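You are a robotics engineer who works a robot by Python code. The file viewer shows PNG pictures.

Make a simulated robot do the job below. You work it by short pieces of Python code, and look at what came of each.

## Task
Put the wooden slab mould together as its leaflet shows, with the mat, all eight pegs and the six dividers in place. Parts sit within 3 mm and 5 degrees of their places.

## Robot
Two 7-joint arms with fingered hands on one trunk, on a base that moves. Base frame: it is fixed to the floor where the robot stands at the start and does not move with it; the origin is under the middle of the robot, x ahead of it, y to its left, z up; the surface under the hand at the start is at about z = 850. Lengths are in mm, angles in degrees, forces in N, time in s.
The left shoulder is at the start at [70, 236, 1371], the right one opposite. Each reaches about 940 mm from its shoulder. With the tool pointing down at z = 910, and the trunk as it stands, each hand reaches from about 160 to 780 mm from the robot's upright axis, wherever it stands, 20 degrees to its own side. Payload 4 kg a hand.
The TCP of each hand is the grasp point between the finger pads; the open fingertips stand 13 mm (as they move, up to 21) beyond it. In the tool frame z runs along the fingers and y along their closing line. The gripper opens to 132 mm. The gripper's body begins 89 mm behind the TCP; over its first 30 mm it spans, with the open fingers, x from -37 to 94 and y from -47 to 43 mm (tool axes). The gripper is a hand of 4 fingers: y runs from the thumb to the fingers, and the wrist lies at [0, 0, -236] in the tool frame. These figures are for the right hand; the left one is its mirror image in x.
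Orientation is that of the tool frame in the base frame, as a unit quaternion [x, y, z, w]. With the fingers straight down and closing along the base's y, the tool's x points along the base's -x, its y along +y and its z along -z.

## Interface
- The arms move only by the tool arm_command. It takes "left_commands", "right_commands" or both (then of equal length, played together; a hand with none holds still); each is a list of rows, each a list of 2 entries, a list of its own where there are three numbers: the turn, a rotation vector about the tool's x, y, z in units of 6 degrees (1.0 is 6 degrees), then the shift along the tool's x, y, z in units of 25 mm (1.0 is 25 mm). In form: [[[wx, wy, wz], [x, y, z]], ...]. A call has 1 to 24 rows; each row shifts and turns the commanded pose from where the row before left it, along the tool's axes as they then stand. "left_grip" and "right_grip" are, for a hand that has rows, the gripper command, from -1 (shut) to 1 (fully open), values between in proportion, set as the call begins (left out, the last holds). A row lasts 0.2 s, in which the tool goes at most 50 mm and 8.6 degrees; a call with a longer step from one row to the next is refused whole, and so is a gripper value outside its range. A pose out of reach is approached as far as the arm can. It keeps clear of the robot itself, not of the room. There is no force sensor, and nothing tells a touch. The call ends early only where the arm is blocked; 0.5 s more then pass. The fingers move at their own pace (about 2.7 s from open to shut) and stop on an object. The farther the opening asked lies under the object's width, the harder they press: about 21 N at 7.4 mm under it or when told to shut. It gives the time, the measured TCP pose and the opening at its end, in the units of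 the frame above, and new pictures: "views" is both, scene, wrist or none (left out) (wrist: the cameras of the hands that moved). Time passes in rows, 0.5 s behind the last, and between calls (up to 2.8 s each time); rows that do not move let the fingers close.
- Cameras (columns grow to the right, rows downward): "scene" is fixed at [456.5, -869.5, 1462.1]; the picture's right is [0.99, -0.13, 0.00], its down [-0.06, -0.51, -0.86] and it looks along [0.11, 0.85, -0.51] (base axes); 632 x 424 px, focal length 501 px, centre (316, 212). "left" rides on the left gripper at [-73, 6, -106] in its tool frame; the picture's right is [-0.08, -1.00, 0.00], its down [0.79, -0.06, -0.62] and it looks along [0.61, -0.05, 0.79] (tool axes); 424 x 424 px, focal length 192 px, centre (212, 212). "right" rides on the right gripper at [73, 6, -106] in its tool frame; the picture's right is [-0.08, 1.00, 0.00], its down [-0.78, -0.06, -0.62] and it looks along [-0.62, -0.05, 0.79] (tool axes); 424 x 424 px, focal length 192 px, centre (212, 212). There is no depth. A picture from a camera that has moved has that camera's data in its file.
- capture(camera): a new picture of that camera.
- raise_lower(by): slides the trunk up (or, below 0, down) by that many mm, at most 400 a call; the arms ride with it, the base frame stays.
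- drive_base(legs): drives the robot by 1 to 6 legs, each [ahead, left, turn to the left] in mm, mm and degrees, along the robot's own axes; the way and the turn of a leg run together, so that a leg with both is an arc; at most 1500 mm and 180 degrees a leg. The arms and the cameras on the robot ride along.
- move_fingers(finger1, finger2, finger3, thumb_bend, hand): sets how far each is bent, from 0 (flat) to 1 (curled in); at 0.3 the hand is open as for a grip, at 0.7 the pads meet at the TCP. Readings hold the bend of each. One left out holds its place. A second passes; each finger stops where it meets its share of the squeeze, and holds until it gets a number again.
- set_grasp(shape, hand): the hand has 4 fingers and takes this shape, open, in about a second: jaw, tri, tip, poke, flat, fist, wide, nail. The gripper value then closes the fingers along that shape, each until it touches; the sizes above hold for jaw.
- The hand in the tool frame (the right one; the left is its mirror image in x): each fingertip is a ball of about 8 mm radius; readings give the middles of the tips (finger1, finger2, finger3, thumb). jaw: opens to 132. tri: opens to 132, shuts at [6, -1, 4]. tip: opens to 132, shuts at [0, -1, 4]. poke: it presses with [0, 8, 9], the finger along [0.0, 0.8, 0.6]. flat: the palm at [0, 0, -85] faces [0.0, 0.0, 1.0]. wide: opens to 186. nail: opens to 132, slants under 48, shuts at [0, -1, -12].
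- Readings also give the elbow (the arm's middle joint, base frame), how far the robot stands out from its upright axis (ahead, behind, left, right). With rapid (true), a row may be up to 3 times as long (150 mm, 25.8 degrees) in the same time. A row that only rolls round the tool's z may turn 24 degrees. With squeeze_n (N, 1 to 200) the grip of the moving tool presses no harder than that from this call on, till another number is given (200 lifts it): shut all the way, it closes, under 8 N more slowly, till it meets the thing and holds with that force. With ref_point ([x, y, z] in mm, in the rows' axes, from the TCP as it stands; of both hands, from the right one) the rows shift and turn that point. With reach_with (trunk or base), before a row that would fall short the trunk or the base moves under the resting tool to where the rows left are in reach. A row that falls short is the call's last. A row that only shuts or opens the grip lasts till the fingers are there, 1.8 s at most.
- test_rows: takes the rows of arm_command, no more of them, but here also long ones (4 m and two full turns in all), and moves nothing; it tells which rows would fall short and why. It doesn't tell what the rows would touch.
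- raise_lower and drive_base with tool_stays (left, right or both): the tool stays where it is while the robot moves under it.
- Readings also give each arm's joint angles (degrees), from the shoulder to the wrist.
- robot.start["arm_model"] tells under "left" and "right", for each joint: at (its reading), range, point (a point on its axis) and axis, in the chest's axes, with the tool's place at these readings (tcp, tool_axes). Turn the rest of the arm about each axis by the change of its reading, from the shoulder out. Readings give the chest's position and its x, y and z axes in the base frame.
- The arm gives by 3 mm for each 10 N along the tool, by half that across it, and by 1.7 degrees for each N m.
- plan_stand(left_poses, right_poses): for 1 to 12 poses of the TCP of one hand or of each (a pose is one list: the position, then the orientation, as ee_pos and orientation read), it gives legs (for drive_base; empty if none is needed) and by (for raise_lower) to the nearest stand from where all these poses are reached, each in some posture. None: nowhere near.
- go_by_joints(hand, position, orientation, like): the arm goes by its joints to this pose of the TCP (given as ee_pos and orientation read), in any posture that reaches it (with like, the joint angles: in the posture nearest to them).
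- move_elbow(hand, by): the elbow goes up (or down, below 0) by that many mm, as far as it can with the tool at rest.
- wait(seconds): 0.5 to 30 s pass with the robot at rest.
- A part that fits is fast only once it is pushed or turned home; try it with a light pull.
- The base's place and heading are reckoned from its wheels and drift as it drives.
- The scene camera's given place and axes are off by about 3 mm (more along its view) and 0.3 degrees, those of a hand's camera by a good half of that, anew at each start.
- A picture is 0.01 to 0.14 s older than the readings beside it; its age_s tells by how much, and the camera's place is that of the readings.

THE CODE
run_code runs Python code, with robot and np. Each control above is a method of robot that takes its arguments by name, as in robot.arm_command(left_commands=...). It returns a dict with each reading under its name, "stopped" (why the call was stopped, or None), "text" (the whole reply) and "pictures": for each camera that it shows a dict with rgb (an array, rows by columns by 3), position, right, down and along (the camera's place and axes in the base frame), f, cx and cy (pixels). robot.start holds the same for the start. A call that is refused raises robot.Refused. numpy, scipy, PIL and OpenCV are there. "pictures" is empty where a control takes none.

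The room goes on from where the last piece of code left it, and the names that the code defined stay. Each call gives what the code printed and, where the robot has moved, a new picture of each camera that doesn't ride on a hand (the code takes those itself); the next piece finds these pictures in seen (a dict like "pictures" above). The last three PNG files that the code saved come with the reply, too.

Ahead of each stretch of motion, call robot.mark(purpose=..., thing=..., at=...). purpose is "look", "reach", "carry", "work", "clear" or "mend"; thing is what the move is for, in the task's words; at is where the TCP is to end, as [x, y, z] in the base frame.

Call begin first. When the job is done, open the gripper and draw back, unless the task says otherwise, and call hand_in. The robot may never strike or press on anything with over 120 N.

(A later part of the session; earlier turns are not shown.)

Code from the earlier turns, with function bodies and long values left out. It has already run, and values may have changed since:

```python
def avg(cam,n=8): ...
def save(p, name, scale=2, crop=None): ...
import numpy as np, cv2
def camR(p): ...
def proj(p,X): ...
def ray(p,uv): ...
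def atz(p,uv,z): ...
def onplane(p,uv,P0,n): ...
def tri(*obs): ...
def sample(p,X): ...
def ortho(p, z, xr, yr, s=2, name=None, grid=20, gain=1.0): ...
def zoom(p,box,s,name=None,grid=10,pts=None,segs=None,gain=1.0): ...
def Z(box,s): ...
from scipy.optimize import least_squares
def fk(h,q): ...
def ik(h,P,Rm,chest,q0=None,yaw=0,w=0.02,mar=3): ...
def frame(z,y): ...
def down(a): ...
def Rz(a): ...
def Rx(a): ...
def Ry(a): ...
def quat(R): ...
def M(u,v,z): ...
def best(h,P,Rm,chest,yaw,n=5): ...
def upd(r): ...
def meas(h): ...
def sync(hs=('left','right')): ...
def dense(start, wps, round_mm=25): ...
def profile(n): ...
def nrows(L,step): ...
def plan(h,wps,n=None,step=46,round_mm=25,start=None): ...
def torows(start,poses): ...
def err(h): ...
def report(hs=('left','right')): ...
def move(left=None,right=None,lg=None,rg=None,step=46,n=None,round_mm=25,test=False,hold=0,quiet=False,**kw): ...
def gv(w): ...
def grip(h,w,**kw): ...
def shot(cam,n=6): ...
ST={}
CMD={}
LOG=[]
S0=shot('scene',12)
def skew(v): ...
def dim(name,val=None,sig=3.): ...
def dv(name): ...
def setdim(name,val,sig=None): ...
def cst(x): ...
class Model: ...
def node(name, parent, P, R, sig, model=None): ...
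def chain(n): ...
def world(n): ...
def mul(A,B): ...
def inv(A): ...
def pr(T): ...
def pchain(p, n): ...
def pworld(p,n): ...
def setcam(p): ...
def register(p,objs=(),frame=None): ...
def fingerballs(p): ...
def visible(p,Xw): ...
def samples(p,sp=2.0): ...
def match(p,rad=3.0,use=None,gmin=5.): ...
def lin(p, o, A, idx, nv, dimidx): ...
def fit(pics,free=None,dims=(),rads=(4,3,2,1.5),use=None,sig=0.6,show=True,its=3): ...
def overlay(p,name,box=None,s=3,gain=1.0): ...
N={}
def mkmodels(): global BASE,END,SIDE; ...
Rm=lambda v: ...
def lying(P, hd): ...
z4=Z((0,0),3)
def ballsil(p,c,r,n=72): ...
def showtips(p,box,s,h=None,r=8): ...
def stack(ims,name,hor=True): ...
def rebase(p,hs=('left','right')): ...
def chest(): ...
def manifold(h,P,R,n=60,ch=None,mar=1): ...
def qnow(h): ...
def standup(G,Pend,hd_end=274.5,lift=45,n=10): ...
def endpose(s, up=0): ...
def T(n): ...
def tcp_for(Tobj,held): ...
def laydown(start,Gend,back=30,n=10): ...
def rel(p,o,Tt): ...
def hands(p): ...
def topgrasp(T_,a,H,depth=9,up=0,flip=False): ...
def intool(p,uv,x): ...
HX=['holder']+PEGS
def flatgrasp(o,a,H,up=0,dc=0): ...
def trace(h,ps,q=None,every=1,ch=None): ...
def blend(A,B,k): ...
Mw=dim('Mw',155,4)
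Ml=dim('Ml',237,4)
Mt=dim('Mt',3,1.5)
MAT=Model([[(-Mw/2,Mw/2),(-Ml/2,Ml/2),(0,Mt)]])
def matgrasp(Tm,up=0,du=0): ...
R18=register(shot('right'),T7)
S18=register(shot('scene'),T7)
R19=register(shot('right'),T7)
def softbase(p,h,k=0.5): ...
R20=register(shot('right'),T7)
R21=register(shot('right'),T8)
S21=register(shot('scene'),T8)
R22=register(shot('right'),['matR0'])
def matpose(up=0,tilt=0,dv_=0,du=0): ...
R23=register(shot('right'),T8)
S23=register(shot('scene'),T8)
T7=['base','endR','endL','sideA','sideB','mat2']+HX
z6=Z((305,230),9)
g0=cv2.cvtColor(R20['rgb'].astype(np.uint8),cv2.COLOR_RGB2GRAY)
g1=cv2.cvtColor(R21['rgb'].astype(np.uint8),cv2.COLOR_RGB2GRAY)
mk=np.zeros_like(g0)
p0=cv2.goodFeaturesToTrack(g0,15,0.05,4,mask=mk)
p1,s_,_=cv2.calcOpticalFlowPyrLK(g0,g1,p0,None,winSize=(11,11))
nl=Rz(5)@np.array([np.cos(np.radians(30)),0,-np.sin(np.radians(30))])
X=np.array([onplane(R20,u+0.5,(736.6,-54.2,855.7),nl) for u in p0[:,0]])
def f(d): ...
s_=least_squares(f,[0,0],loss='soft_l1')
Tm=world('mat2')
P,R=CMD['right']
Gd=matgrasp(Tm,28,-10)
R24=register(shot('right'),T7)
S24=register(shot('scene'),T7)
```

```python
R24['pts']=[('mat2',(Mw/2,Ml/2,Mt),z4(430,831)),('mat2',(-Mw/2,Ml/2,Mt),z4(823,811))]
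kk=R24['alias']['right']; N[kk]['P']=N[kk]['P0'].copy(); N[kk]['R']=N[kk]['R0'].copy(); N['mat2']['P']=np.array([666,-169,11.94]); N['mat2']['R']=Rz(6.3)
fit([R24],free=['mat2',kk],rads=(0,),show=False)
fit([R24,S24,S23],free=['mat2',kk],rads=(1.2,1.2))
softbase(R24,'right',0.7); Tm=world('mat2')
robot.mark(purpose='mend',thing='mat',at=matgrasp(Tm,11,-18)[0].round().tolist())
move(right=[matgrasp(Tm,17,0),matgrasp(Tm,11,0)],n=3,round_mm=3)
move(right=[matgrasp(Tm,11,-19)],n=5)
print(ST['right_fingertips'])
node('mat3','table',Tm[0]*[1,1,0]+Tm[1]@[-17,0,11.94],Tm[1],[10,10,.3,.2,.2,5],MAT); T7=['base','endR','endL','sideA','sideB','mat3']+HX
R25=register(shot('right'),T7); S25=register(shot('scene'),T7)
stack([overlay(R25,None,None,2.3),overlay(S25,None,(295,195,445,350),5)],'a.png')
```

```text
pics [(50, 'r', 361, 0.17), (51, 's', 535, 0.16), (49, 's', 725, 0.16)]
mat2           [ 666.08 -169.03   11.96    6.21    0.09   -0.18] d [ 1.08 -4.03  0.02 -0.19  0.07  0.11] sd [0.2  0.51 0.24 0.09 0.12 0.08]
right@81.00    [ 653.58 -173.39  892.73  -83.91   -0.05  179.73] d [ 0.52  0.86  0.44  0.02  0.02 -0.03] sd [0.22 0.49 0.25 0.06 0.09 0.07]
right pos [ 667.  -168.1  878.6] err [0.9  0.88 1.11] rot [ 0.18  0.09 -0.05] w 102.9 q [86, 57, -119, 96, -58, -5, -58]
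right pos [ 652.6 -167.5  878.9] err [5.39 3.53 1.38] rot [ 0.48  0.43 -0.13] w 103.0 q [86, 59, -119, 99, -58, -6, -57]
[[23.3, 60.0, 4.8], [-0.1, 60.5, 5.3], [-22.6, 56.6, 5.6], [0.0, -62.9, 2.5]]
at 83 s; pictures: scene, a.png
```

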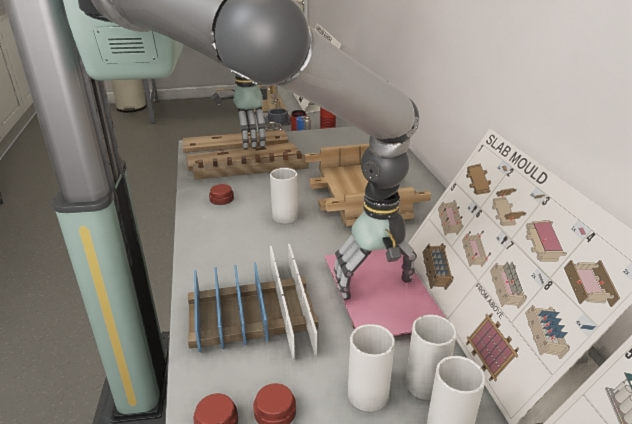

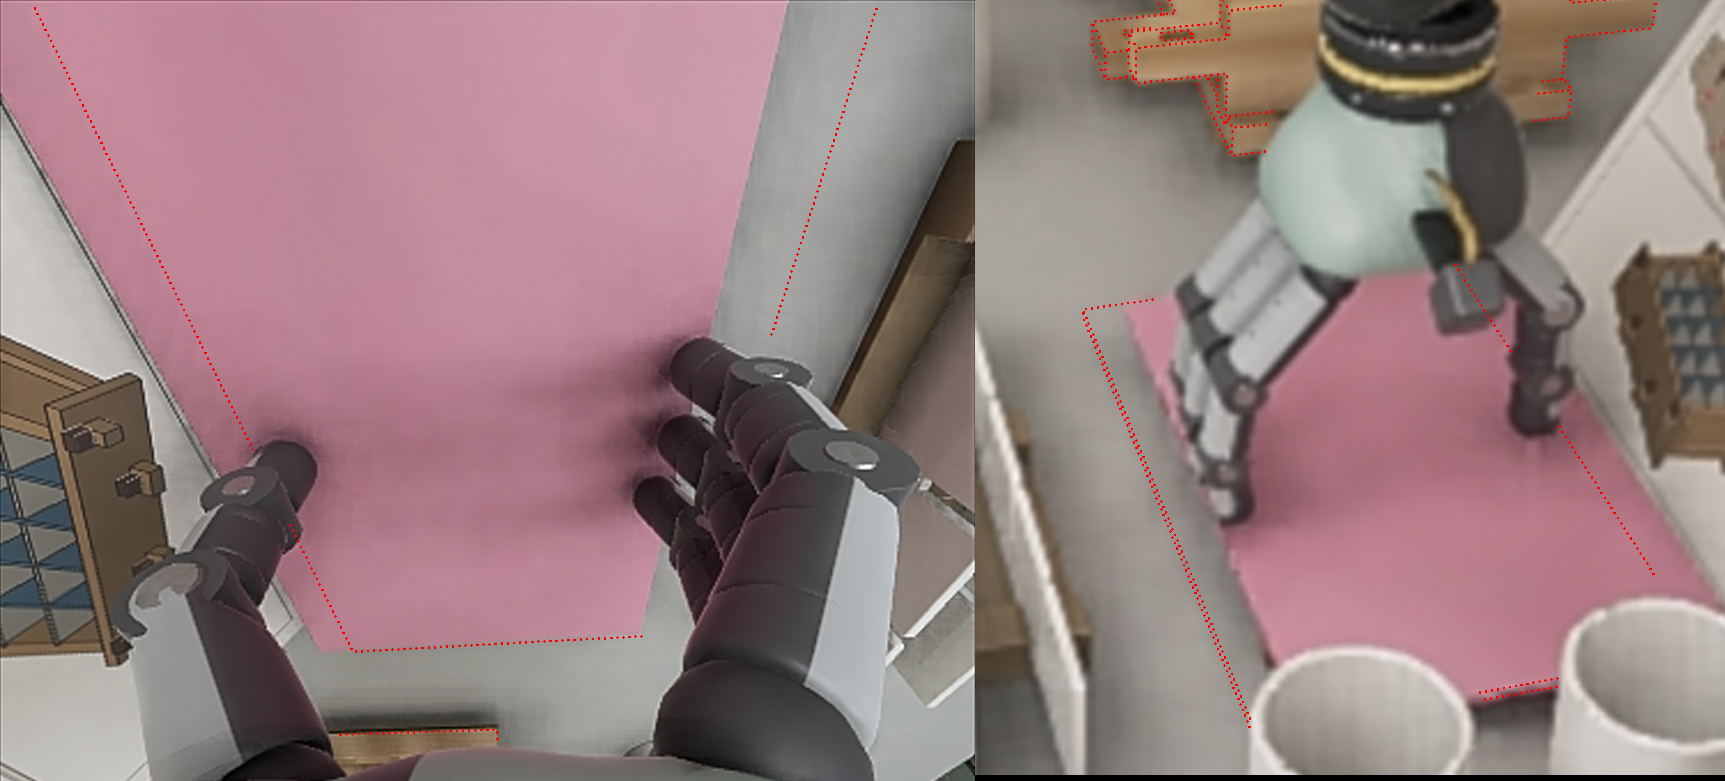

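```python
R25['objs']=S25['objs']=['base','endR','endL','sideA','sideB','mat2']+HX
fit([R25,S25],free=[R25['alias']['right']],rads=(3,2,1.2))
Tm=world('mat2')
def mp(u,v,z,da=0): return mul(Tm,(np.array([u,v,z],float),down(180+da)))
vv=119+9.3+10.8   # TCP when both tips touch the edge
robot.mark(purpose='mend',thing='mat',at=mp(-18,vv-29,6.2,-10.2)[0].round().tolist())
move(right=[mp(-17,0,27),mp(2,vv+7,27,-10.2),mp(2,vv+6,6.5,-10.2)],step=36,round_mm=10)
R26=register(shot('right'),R25['objs']); fit([R26],free=[R26['alias']['right']],rads=(4,3,2,1.2))
D=mul(inv(Tm),pworld(R26,'right')); print([(D[0]+D[1]@np.array(t_)) for t_ in ST['right_fingertips']])
overlay(R26,'a.png')
```

```text
pics [(52, 'r', 304, 0.13), (53, 's', 518, 0.17)]
right@83.50    [ 652.46 -166.33  879.69  -83.99    0.37  179.47] d [ 0.01  1.31  0.02  0.08  0.05 -0.03] sd [0.1  0.3  0.08 0.04 0.08 0.04]
right pos [652.8 -22.1 867.3] err [ 0.41  2.44 -1.53] rot [0.12 0.34 0.34] w 105.6 q [80, 41, -114, 102, -62, -13, -28]
pics [(54, 'r', 432, 0.19)]
right@85.30    [652.11 -21.38 867.57 -93.78   0.2  179.64] d [-0.61  1.4  -0.51  0.38  0.03 -0.1 ] sd [0.07 0.04 0.06 0.04 0.08 0.05]
[array([-61.08, 135.77,   0.61]), array([-57.52, 158.91,   0.27]), array([-53.41, 182.24,   1.13]), array([ 64.  , 137.38,   2.41])]
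at 85 s; pictures: scene, a.png
```

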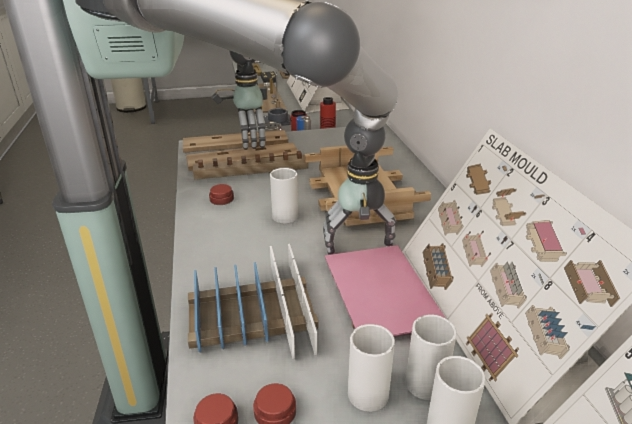

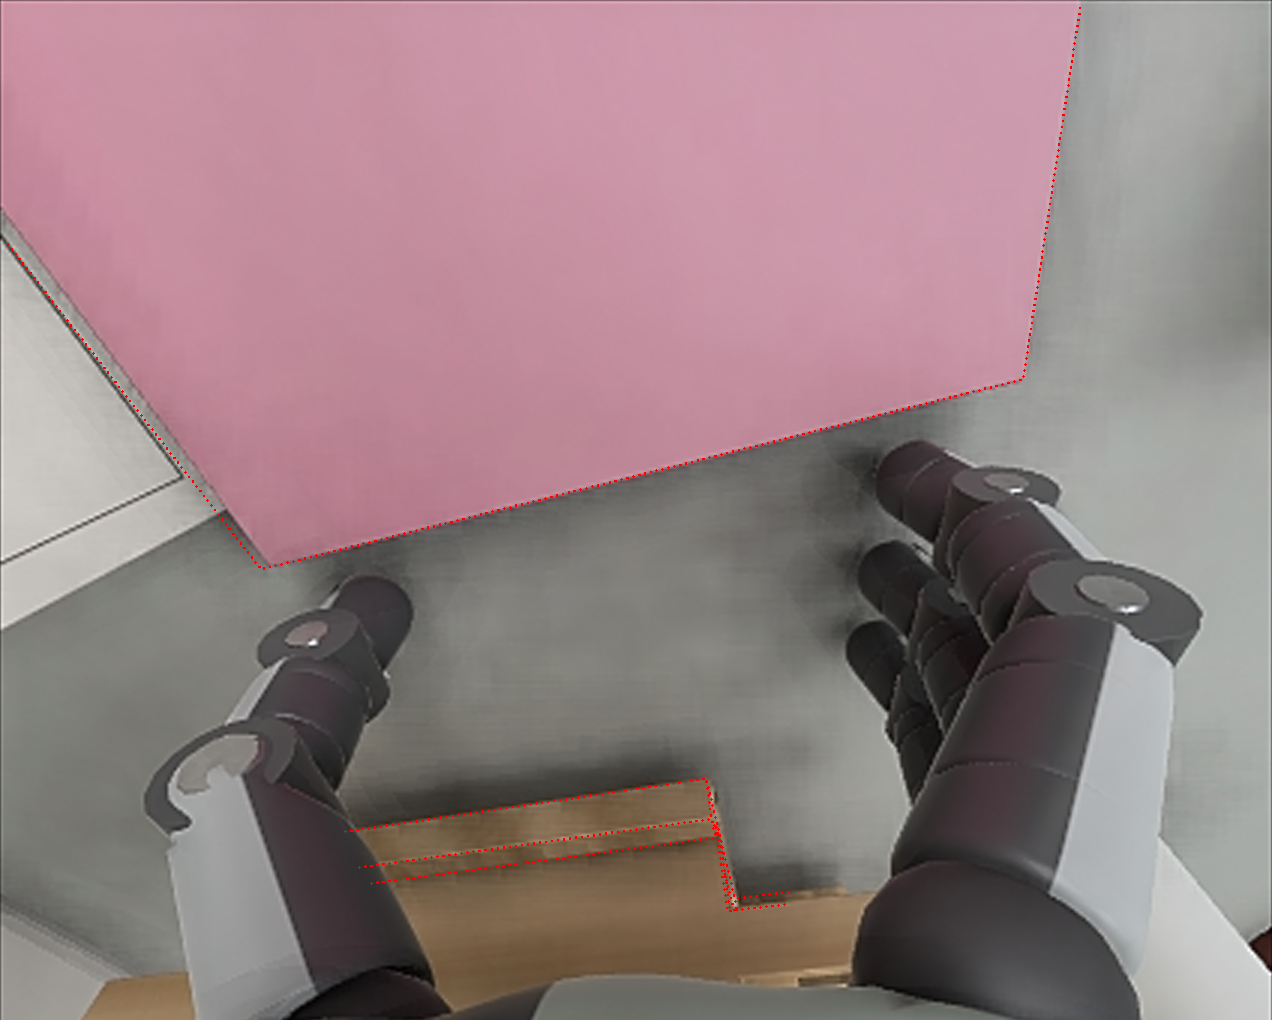

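```python
softbase(R26,'right',0.5)
move(right=[mp(0,vv-1,6.0,-10.2),mp(-20,vv-30,6.0,-10.2)],step=9,round_mm=4)
node('mat3','table',Tm[0]*[1,1,0]+Tm[1]@[-18,-28,11.94],Tm[1],[10,10,.3,.2,.2,5],MAT); T7=['base','endR','endL','sideA','sideB','mat3']+HX
R27=register(shot('right'),T7); S27=register(shot('scene'),T7)
fit([R27,S27],free=['mat3'],rads=(12,8,5,3,2,1.2),use=['mat3'])
stack([overlay(R27,None,None,2.3),overlay(S27,None,(295,195,445,350),5)],'a.png')
```

```text
right pos [635.3 -63.  868.1] err [ 0.89 -0.29 -0.38] rot [ 0.1  -0.31  0.34] w 105.2 q [82, 48, -117, 106, -59, -14, -31]
pics [(55, 'r', 259, 0.1), (56, 's', 72, 0.39)]
mat3           [ 655.33 -201.56   11.43    7.75    0.23   -0.2 ] d [ 4.1  -2.79 -0.62 -0.04  0.14  1.54] sd [0.2  0.06 0.15 0.1  0.14 0.07]
at 87 s; pictures: scene, a.png
```

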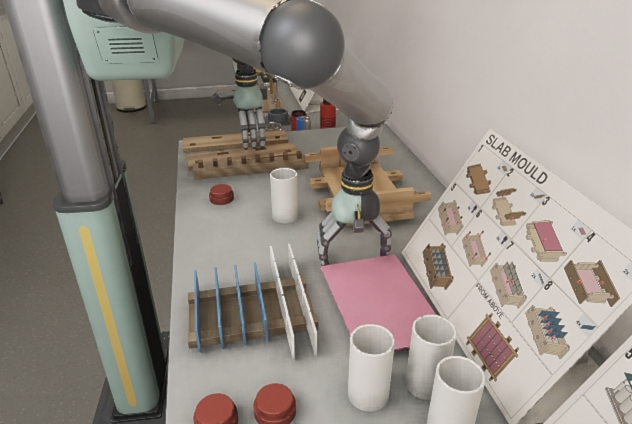

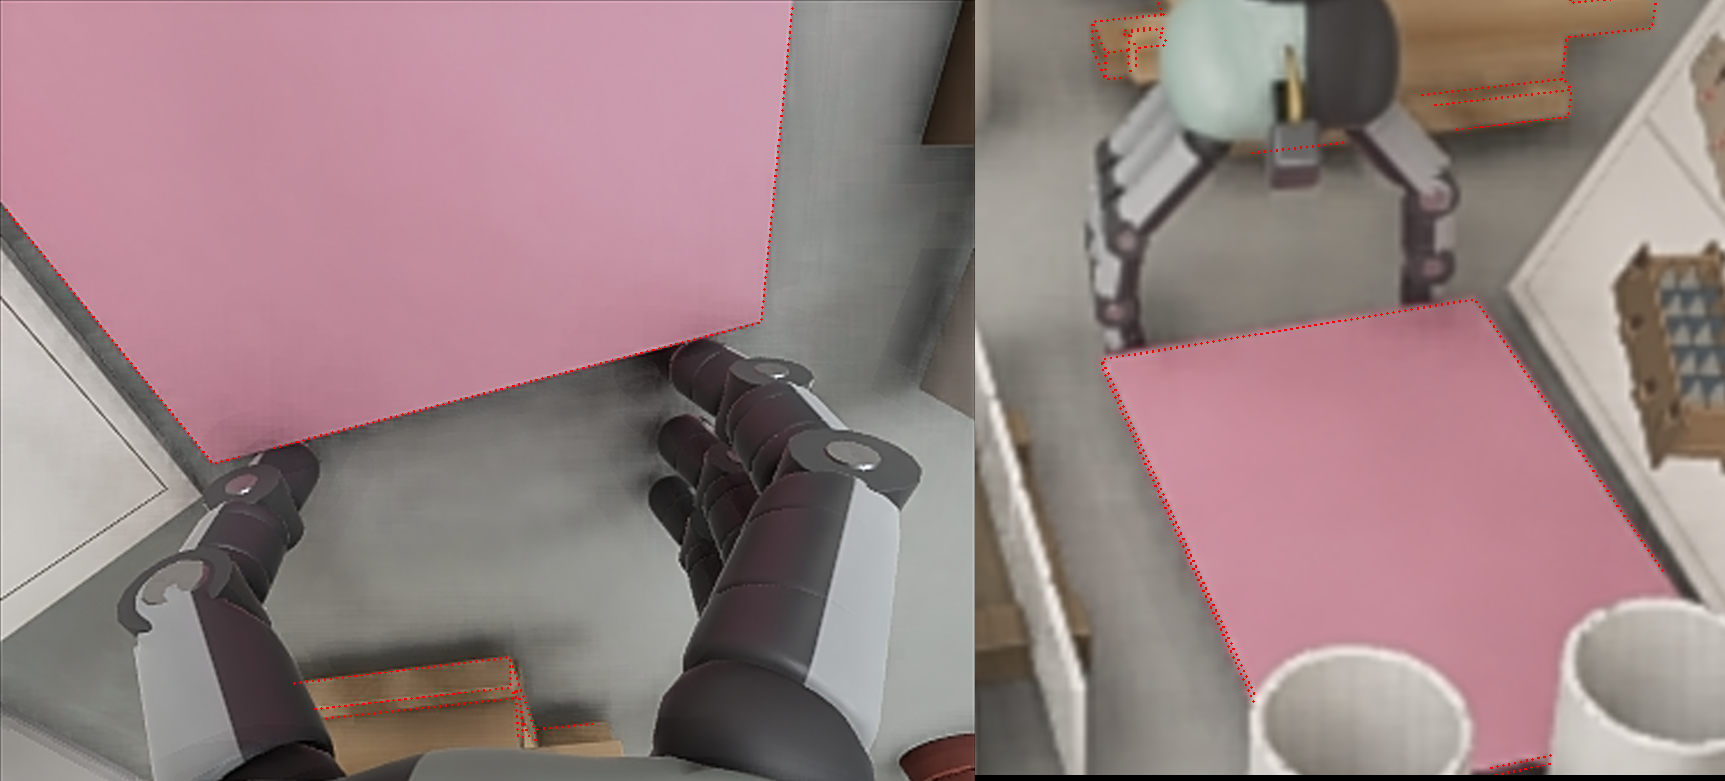

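```python
for uv in [(371.3,338.3),(433.5,329.5)]: print('pipe',atz(S27,uv,972))
print('pipe1 r',np.linalg.norm(atz(S27,(349.8,340),972)-atz(S27,(393.8,338),972))/2)
print('rails',atz(S23,(352,322),863),atz(S23,(352.5,327),863),atz(S23,(331.8,274),863),atz(S23,(333,279),863))
print('leaflet foot',[atz(R24,z4(*u),855.7) for u in [(415,797)]],[atz(R18,z4(*u),855.7) for u in [(425,742),(90,0),(255,367)]])
zoom(S23,(318,262,365,335),14,'a.png',grid=5,gain=1.3); zoom(S27,(310,245,450,355),9,'b.png',grid=0)
```

```text
pipe [ 589.42 -396.84  972.  ]
pipe [ 676.92 -391.59  972.  ]
pipe1 r 29.492967986847184
rails [ 595.06 -249.66  863.  ] [ 593.66 -261.51  863.  ] [ 581.13 -115.42  863.  ] [ 581.05 -130.82  863.  ]
leaflet foot [array([738.62, -50.67, 855.7 ])] [array([736.34, -55.36, 855.7 ]), array([ 755.89, -275.2 ,  855.7 ]), array([ 750.03, -207.21,  855.7 ])]
at 87 s; pictures: a.png, b.png
```

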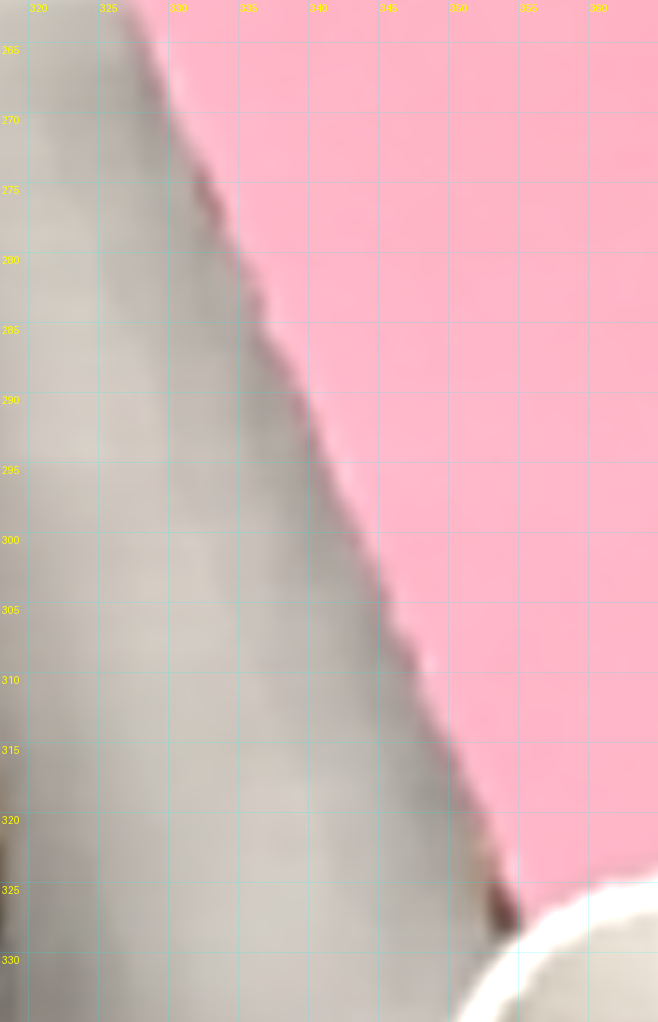

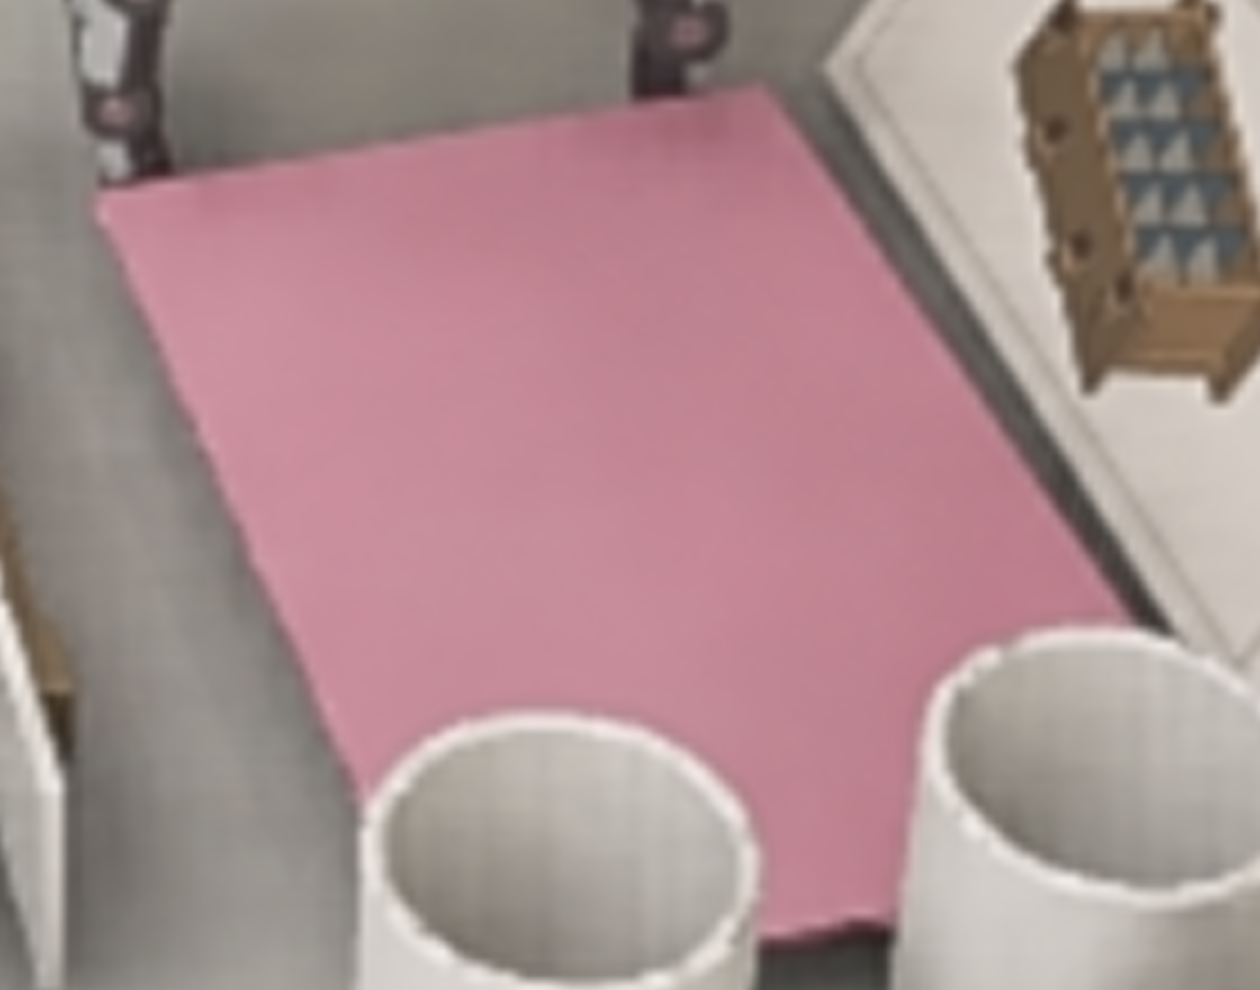

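```python
OCC=np.array([[509,125,z,33] for z in (875,900,925,950)]+[[x,y,z,32] for x,y in ((589.4,-396.8),(676.9,-391.6)) for z in (875,900,925,950)],float)
move(right=[mp(-30,vv-44,6.0,-10.2)],step=9)
node('mat4','table',world('mat3')[0]*[1,1,0]+Tm[1]@[-8,-14,11.94],Rz(7.8),[10,10,.3,.2,.2,5],MAT); T7=['base','endR','endL','sideA','sideB','mat4']+HX
R28=register(shot('right'),T7); S28=register(shot('scene'),T7)
fit([R28,S28],free=['mat4',R28['alias']['right']],rads=(8,5,3,2,1.2))
Tm=world('mat4'); print('in first frame',mul(inv(world('mat')),Tm)[0])
P,R=CMD['right']
robot.mark(purpose='mend',thing='mat',at=matgrasp(Tm,-8,-2)[0].round().tolist())
move(right=[(P+[0,5,0],R),(P+[0,4,30],R),matgrasp(Tm,34,-2),matgrasp(Tm,14,-2)],step=26,round_mm=12,rg=172/93-1,hold=1)
print(ST['right_fingertips'])
R29=register(shot('right'),T7); S29=register(shot('scene'),T7)
fit([R28,S28,R29,S29],free=['mat4',R28['alias']['right'],R29['alias']['right']],rads=(4,3,2,1.2))
Tm=world('mat4'); D=mul(inv(Tm),pworld(R29,'right')); print([(D[0]+D[1]@np.array(t_)) for t_ in ST['right_fingertips']])
overlay(R29,'a.png')
```

```text
right pos [626.8 -78.3 866. ] err [ 0.82 -0.59 -2.53] rot [ 0.1  -0.31  0.34] w 104.3 q [82, 51, -117, 107, -59, -14, -33]
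pics [(57, 'r', 404, 0.09), (58, 's', 593, 0.16)]
mat4           [ 649.59 -216.91   11.85    8.29    0.05   -0.07] d [ 0.69 -0.61 -0.15 -0.08  0.04  0.49] sd [0.29 0.43 0.25 0.11 0.15 0.09]
right@87.90    [ 627.77  -77.6   868.09  -93.67   -0.25 -179.79] d [ 0.4   0.49  1.2  -0.12  0.02 -0.05] sd [0.19 0.42 0.23 0.05 0.08 0.06]
in first frame [ -3.62 -43.14  -0.17]
right pos [ 651.2 -216.9  879.5] err [ 3.57  0.28 -0.88] rot [ 0.   -0.13  0.14] w 171.3 q [86, 64, -120, 96, -57, -5, -66]
[[22.8, 94.0, -7.4], [0.3, 94.3, -8.4], [-23.6, 93.6, -6.2], [0.0, -94.5, -9.6]]
pics [(57, 'r', 403, 0.09), (58, 's', 593, 0.16), (59, 'r', 358, 0.06), (60, 's', 519, 0.16)]
mat4           [ 649.58 -216.92   11.84    8.31    0.06   -0.07] d [ 0.68 -0.62 -0.15 -0.07  0.05  0.51] sd [0.21 0.35 0.22 0.08 0.11 0.06]
right@87.90    [ 627.72  -77.61  868.09  -93.67   -0.25 -179.79] d [ 0.35  0.48  1.2  -0.12  0.02 -0.05] sd [0.17 0.35 0.2  0.05 0.08 0.06]
right@90.10    [ 650.84 -216.36  879.88  -81.65   -0.12 -179.94] d [ 0.13  0.04  0.03 -0.    0.01 -0.04] sd [0.22 0.4  0.22 0.08 0.09 0.06]
[array([-92.68, -22.51,  24.44]), array([-93.  ,  -0.01,  25.41]), array([-92.31,  23.89,  23.19]), array([95.8 ,  0.43, 27.01])]
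at 90 s; pictures: scene, a.png
```

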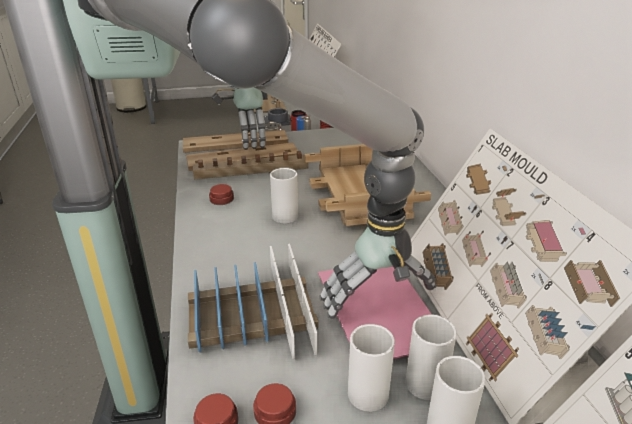

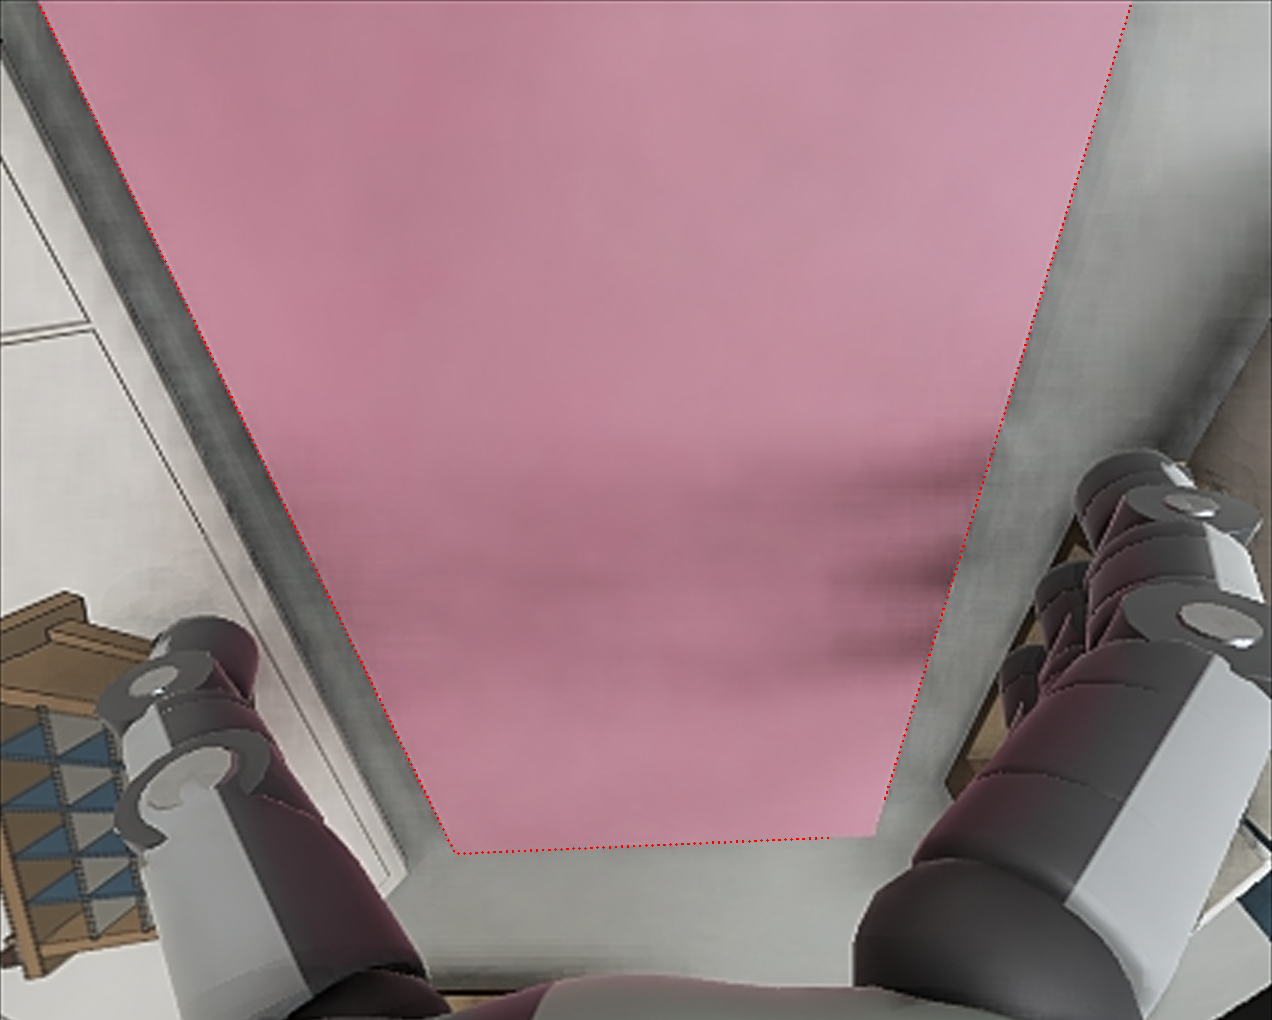

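```python
softbase(R29,'right',0.6)
move(right=[matgrasp(Tm,6,-1.5),matgrasp(Tm,-8.2,-1.5)],step=9,round_mm=3)
r=upd(robot.arm_command(right_commands=[[[0,0,0],[0,0,0]]],right_grip=135/93-1,squeeze_n=12)); report(['right']); print(ST['right_fingertips'],ST['right_bend'])
R30=register(shot('right'),['matR0']); N['matR0']['P']=N['matR0']['P0']=np.array([0,0,-4.5]); fit([R30],free=['matR0'],rads=(8,5,3,2,1.2))
robot.mark(purpose='carry',thing='mat',at=[706,201,872])
P,R=CMD['right']; move(right=[(P+[0,0,24],R)],step=8); print(ST['right_fingertips'])
R31=register(shot('right'),['matR0']); fit([R31],free=['matR0'],rads=(5,3,2,1.2))
overlay(R31,'a.png')
```

```text
right pos [ 647.8 -216.5  857.6] err [-0.29  0.64 -0.58] rot [-0.07 -0.23  0.13] w 171.3 q [83, 62, -120, 94, -54, -6, -67]
right pos [ 650.2 -216.5  857.9] err [ 2.11  0.64 -0.28] rot [ 0.02 -0.46 -0.03] w 154.0 q [83, 62, -120, 94, -54, -6, -67]
[[23.1, 85.3, -1.6], [0.1, 86.5, -2.5], [-23.1, 86.1, -1.4], [-0.1, -87.1, -3.3]] [0.19, 0.19, 0.19, 0.15]
pics [(61, 'r', 274, 0.05)]
matR0          [   0.47    0.41   -3.    -90.03   -0.5  -179.87] d [ 0.47  0.41  1.5  -0.06 -0.02  0.32] sd [0.57 0.18 0.1  0.18 0.09 0.07]
right pos [ 647. -218.  882.] err [-1.09 -0.86 -0.18] rot [ 0.09 -0.21 -0.12] w 153.9 q [86, 64, -119, 97, -58, -6, -67]
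[[23.1, 85.3, -1.6], [0.1, 86.5, -2.5], [-23.1, 86.1, -1.4], [-0.5, -85.5, -3.0]]
pics [(62, 'r', 231, 0.13)]
matR0          [ -0.42  -0.61  -3.4  -90.64  -1.   179.71] d [-0.42 -0.61  1.1  -0.56  0.4  -0.3 ] sd [0.59 0.19 0.12 0.19 0.09 0.08]
at 94 s; pictures: scene, a.png
```

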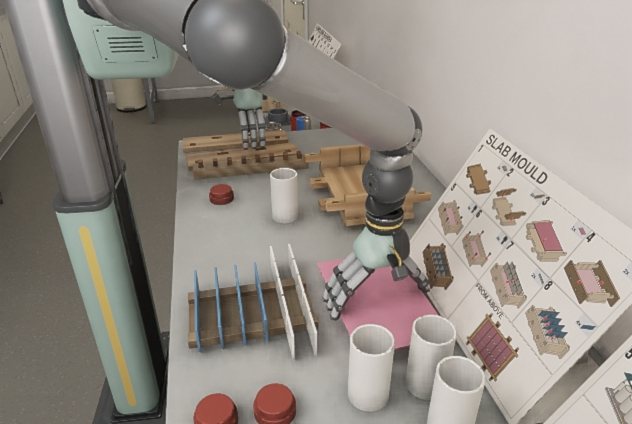

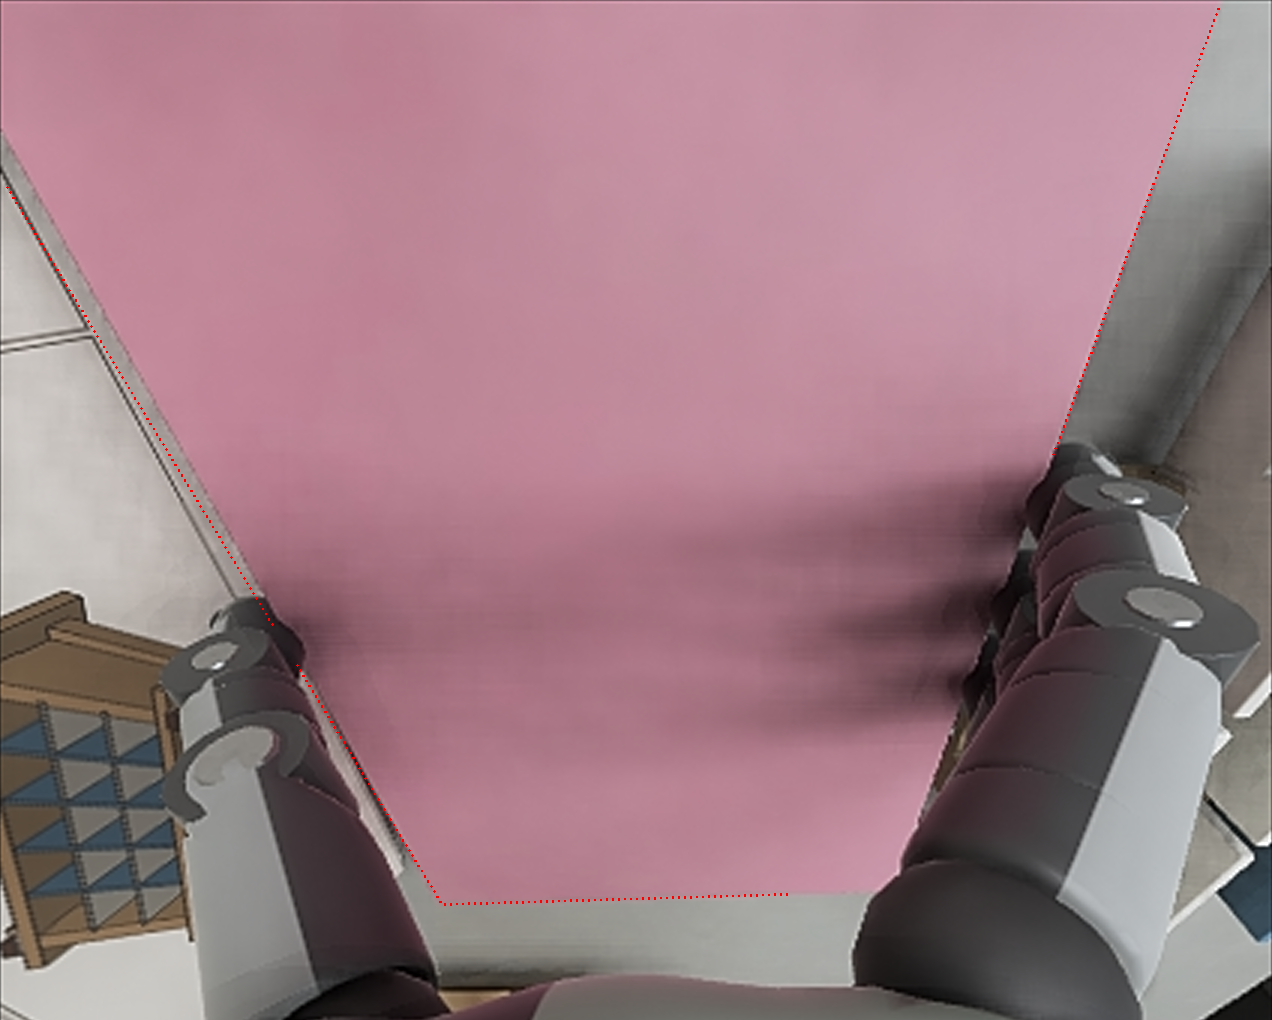

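```python
def pink(p,o):
    q=dict(p); a=p['rgb']; k=np.clip((a[...,0]-a[...,1])*3.5,0,255); q['rgb']=np.repeat(k[...,None],3,2).astype(np.float32); q.pop('sm',None); q['objs']=[o]; return q
def inhand(p):
    node('matR0','right',[0.3,0.3,-1],N['matR']['R'],[3,5,5,4,4,4],MAT)
    fit([pink(p,'matR0')],free=['matR0'],rads=(10,6,4,2,1.2),show=False); P,R=T('matR0')
    print('mat in hand',pr((P,R)),'top edge z at fingers/thumb',[(P+R@np.array([u,0,dv('Mt')]))[1:] for u in (-78.1,78.1)])
for p in (R20,R21,R22,R30,R31): inhand(p)
```

```text
mat in hand [ -1.15   0.11   1.4  -90.33  -0.08 179.87] top edge z at fingers/thumb [array([78.2 , -2.42]), array([-78.  ,  -2.19])]
mat in hand [  -1.23    0.09    2.24  -90.32   -0.39 -179.91] top edge z at fingers/thumb [array([78.16, -2.  ]), array([-78.03,  -0.93])]
mat in hand [  -1.2     0.1     2.25  -90.32   -0.39 -179.9 ] top edge z at fingers/thumb [array([78.17, -2.  ]), array([-78.02,  -0.92])]
mat in hand [   0.89    0.37   -3.15  -90.04   -0.51 -179.84] top edge z at fingers/thumb [array([78.44, -7.55]), array([-77.76,  -6.16])]
mat in hand [   1.08    0.46   -2.35  -90.09   -0.73 -179.4 ] top edge z at fingers/thumb [array([78.51, -7.06]), array([-77.68,  -5.06])]
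at 94 s; pictures: none, as the robot has not moved
```

```python
P,R=CMD['right']; move(right=[(P+[0,0,36],R)],step=9); print(ST['right_fingertips'])
R32=register(shot('right'),['matR0']); inhand(R32)
```

```text
right pos [ 648.4 -218.5  917.7] err [ 0.31 -1.36 -0.48] rot [ 0.25 -0.2  -0.12] w 154.8 q [91, 67, -117, 101, -64, -5, -65]
[[23.1, 85.3, -1.6], [0.7, 84.9, -1.9], [-23.1, 86.1, -1.4], [-0.5, -85.5, -3.0]]
mat in hand [   1.28    0.62   -2.41  -90.16   -0.47 -179.24] top edge z at fingers/thumb [array([78.69, -6.76]), array([-77.51,  -5.47])]
at 95 s; pictures: scene
```

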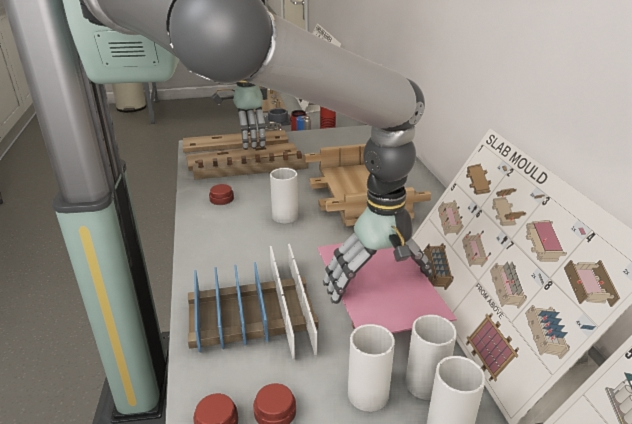

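```python
node('matR','right',*T('matR0'),[2,2,2,2,2,2],MAT)
T8=['base','endR','endL','sideA','sideB','matR']+HX
Ga=tcp_for(matpose(72,8),'matR'); P,R=CMD['right']; Rl=tcp_for(matpose(72,0),'matR')[1]
move(right=[(P+[1,12,20],R),(np.array([658,-110,950.]),blend((P,R),(P,Rl),.6)[1])],step=12,round_mm=25)
R33=register(shot('right'),['matR0']); inhand(R33); print(ST['right_fingertips'])
if abs(T('matR0')[0][2]+2.4)<0.8 and ST['right_gripper_width']>150:
    move(right=[(np.array([680,20,952.]),Rl),(np.array([700,150,953.]),blend((P,Rl),Ga,.6)[1]),Ga],step=15,round_mm=30)
    R34=register(shot('right'),T8); S34=register(shot('scene'),T8); inhand(R34); print(ST['right_fingertips'])
    node('matR','right',*T('matR0'),[1,.3,.3,.3,.3,.2],MAT)
    fit([R34,S34],free=['matR',R34['alias']['right']],rads=(4,3,2,1.5))
    print('rel',rel(R34,'matR',matpose()))
    stack([overlay(R34,None,None,2.3),overlay(S34,None,(295,105,445,250),5)],'a.png')
```

```text
right pos [ 656.2 -111.1  949.8] err [-1.8 -1.1 -0.2] rot [ 0.32 -0.19  0.4 ] w 153.6 q [92, 57, -113, 110, -69, -7, -44]
mat in hand [   0.63   -0.23   -1.97  -90.07   -0.61 -179.93] top edge z at fingers/thumb [array([77.83, -6.51]), array([-78.36,  -4.83])]
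[[23.0, 84.1, -0.8], [0.7, 84.9, -1.9], [-23.0, 84.6, -2.0], [-0.4, -86.7, -3.6]]
right pos [707.4 203.2 945.1] err [ 0.45  0.92 -1.42] rot [ 0.05 -0.07 -0.06] w 153.5 q [93, -2, -118, 80, -72, 6, -12]
mat in hand [   0.68   -0.47   -1.48  -90.09   -0.5  -179.26] top edge z at fingers/thumb [array([77.59, -5.87]), array([-78.6 ,  -4.51])]
[[23.0, 84.1, -0.8], [-0.1, 83.2, -0.7], [-23.0, 84.6, -2.0], [-0.4, -86.7, -3.6]]
pics [(65, 'r', 356, 0.11), (66, 's', 597, 0.18)]
matR           [   1.18   -0.42   -1.49  -90.1    -0.54 -179.13] d [ 0.5   0.05 -0.01 -0.04 -0.13 -0.01] sd [0.47 0.14 0.09 0.15 0.07 0.06]
right@103.30   [ 706.88  203.7   946.47  -85.73   -8.74 -179.42] d [ 0.3   0.15  0.47  0.    0.01 -0.01] sd [0.43 0.56 0.4  0.1  0.09 0.09]
rel [ 1.09  1.39 71.03 -7.87 -0.01 -0.13]
at 103 s; pictures: scene, a.png
```

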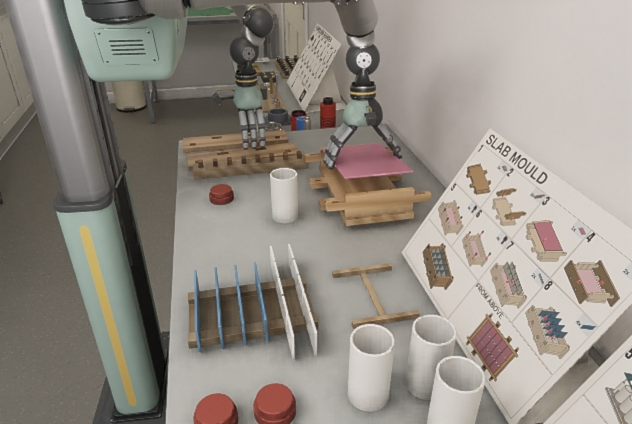

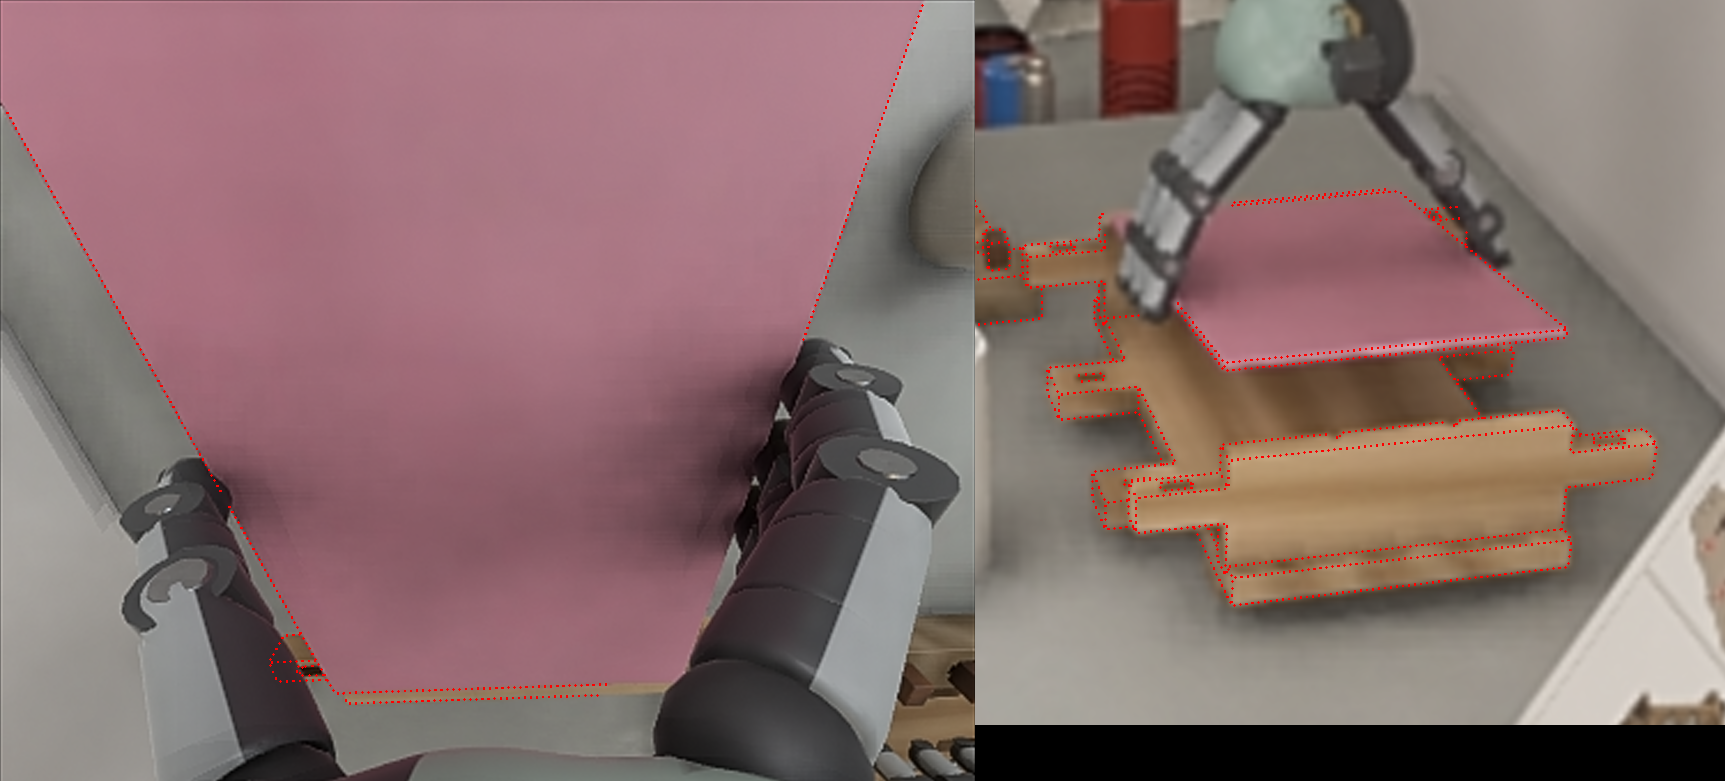

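```python
softbase(R34,'right',0.7)
w=[tcp_for(matpose(*a),'matR') for a in [(70,8,-1.5),(56,8,-1.2),(42,8,0.2),(30,7.5,0.2),(14,0,0),(6,0,0)]]
move(right=w,step=9,round_mm=4)
R35=register(shot('right'),T8); S35=register(shot('scene'),T8); inhand(R35)
node('matR','right',*T('matR0'),[1,.3,.3,.3,.3,.2],MAT)
fit([R35,S35],free=['matR',R35['alias']['right']],rads=(4,3,2,1.5))
print('rel',rel(R35,'matR',matpose()))
stack([overlay(R35,None,None,2.3),overlay(S35,None,(295,105,445,250),5)],'a.png')
```

```text
right pos [705.  202.7 880.7] err [-0.88  0.25 -0.88] rot [-0.03 -0.15 -0.11] w 153.5 q [86, 3, -119, 79, -61, 1, -17]
mat in hand [   0.9    -0.5    -1.3   -90.09   -0.53 -179.07] top edge z at fingers/thumb [array([77.56, -5.73]), array([-78.64,  -4.29])]
pics [(67, 'r', 502, 0.1), (68, 's', 614, 0.2)]
matR           [   0.73   -0.5    -1.23  -90.09   -0.56 -179.07] d [-0.17  0.01  0.07 -0.03 -0.    0.01] sd [0.43 0.13 0.08 0.13 0.07 0.06]
right@106.00   [ 704.99  203.24  881.25  -85.71   -0.95 -179.35] d [-0.21 -0.51  0.24  0.01  0.06 -0.07] sd [0.1  0.04 0.1  0.08 0.07 0.03]
rel [-0.76  1.3   5.41 -0.02 -0.09 -0.12]
at 106 s; pictures: scene, a.png
```

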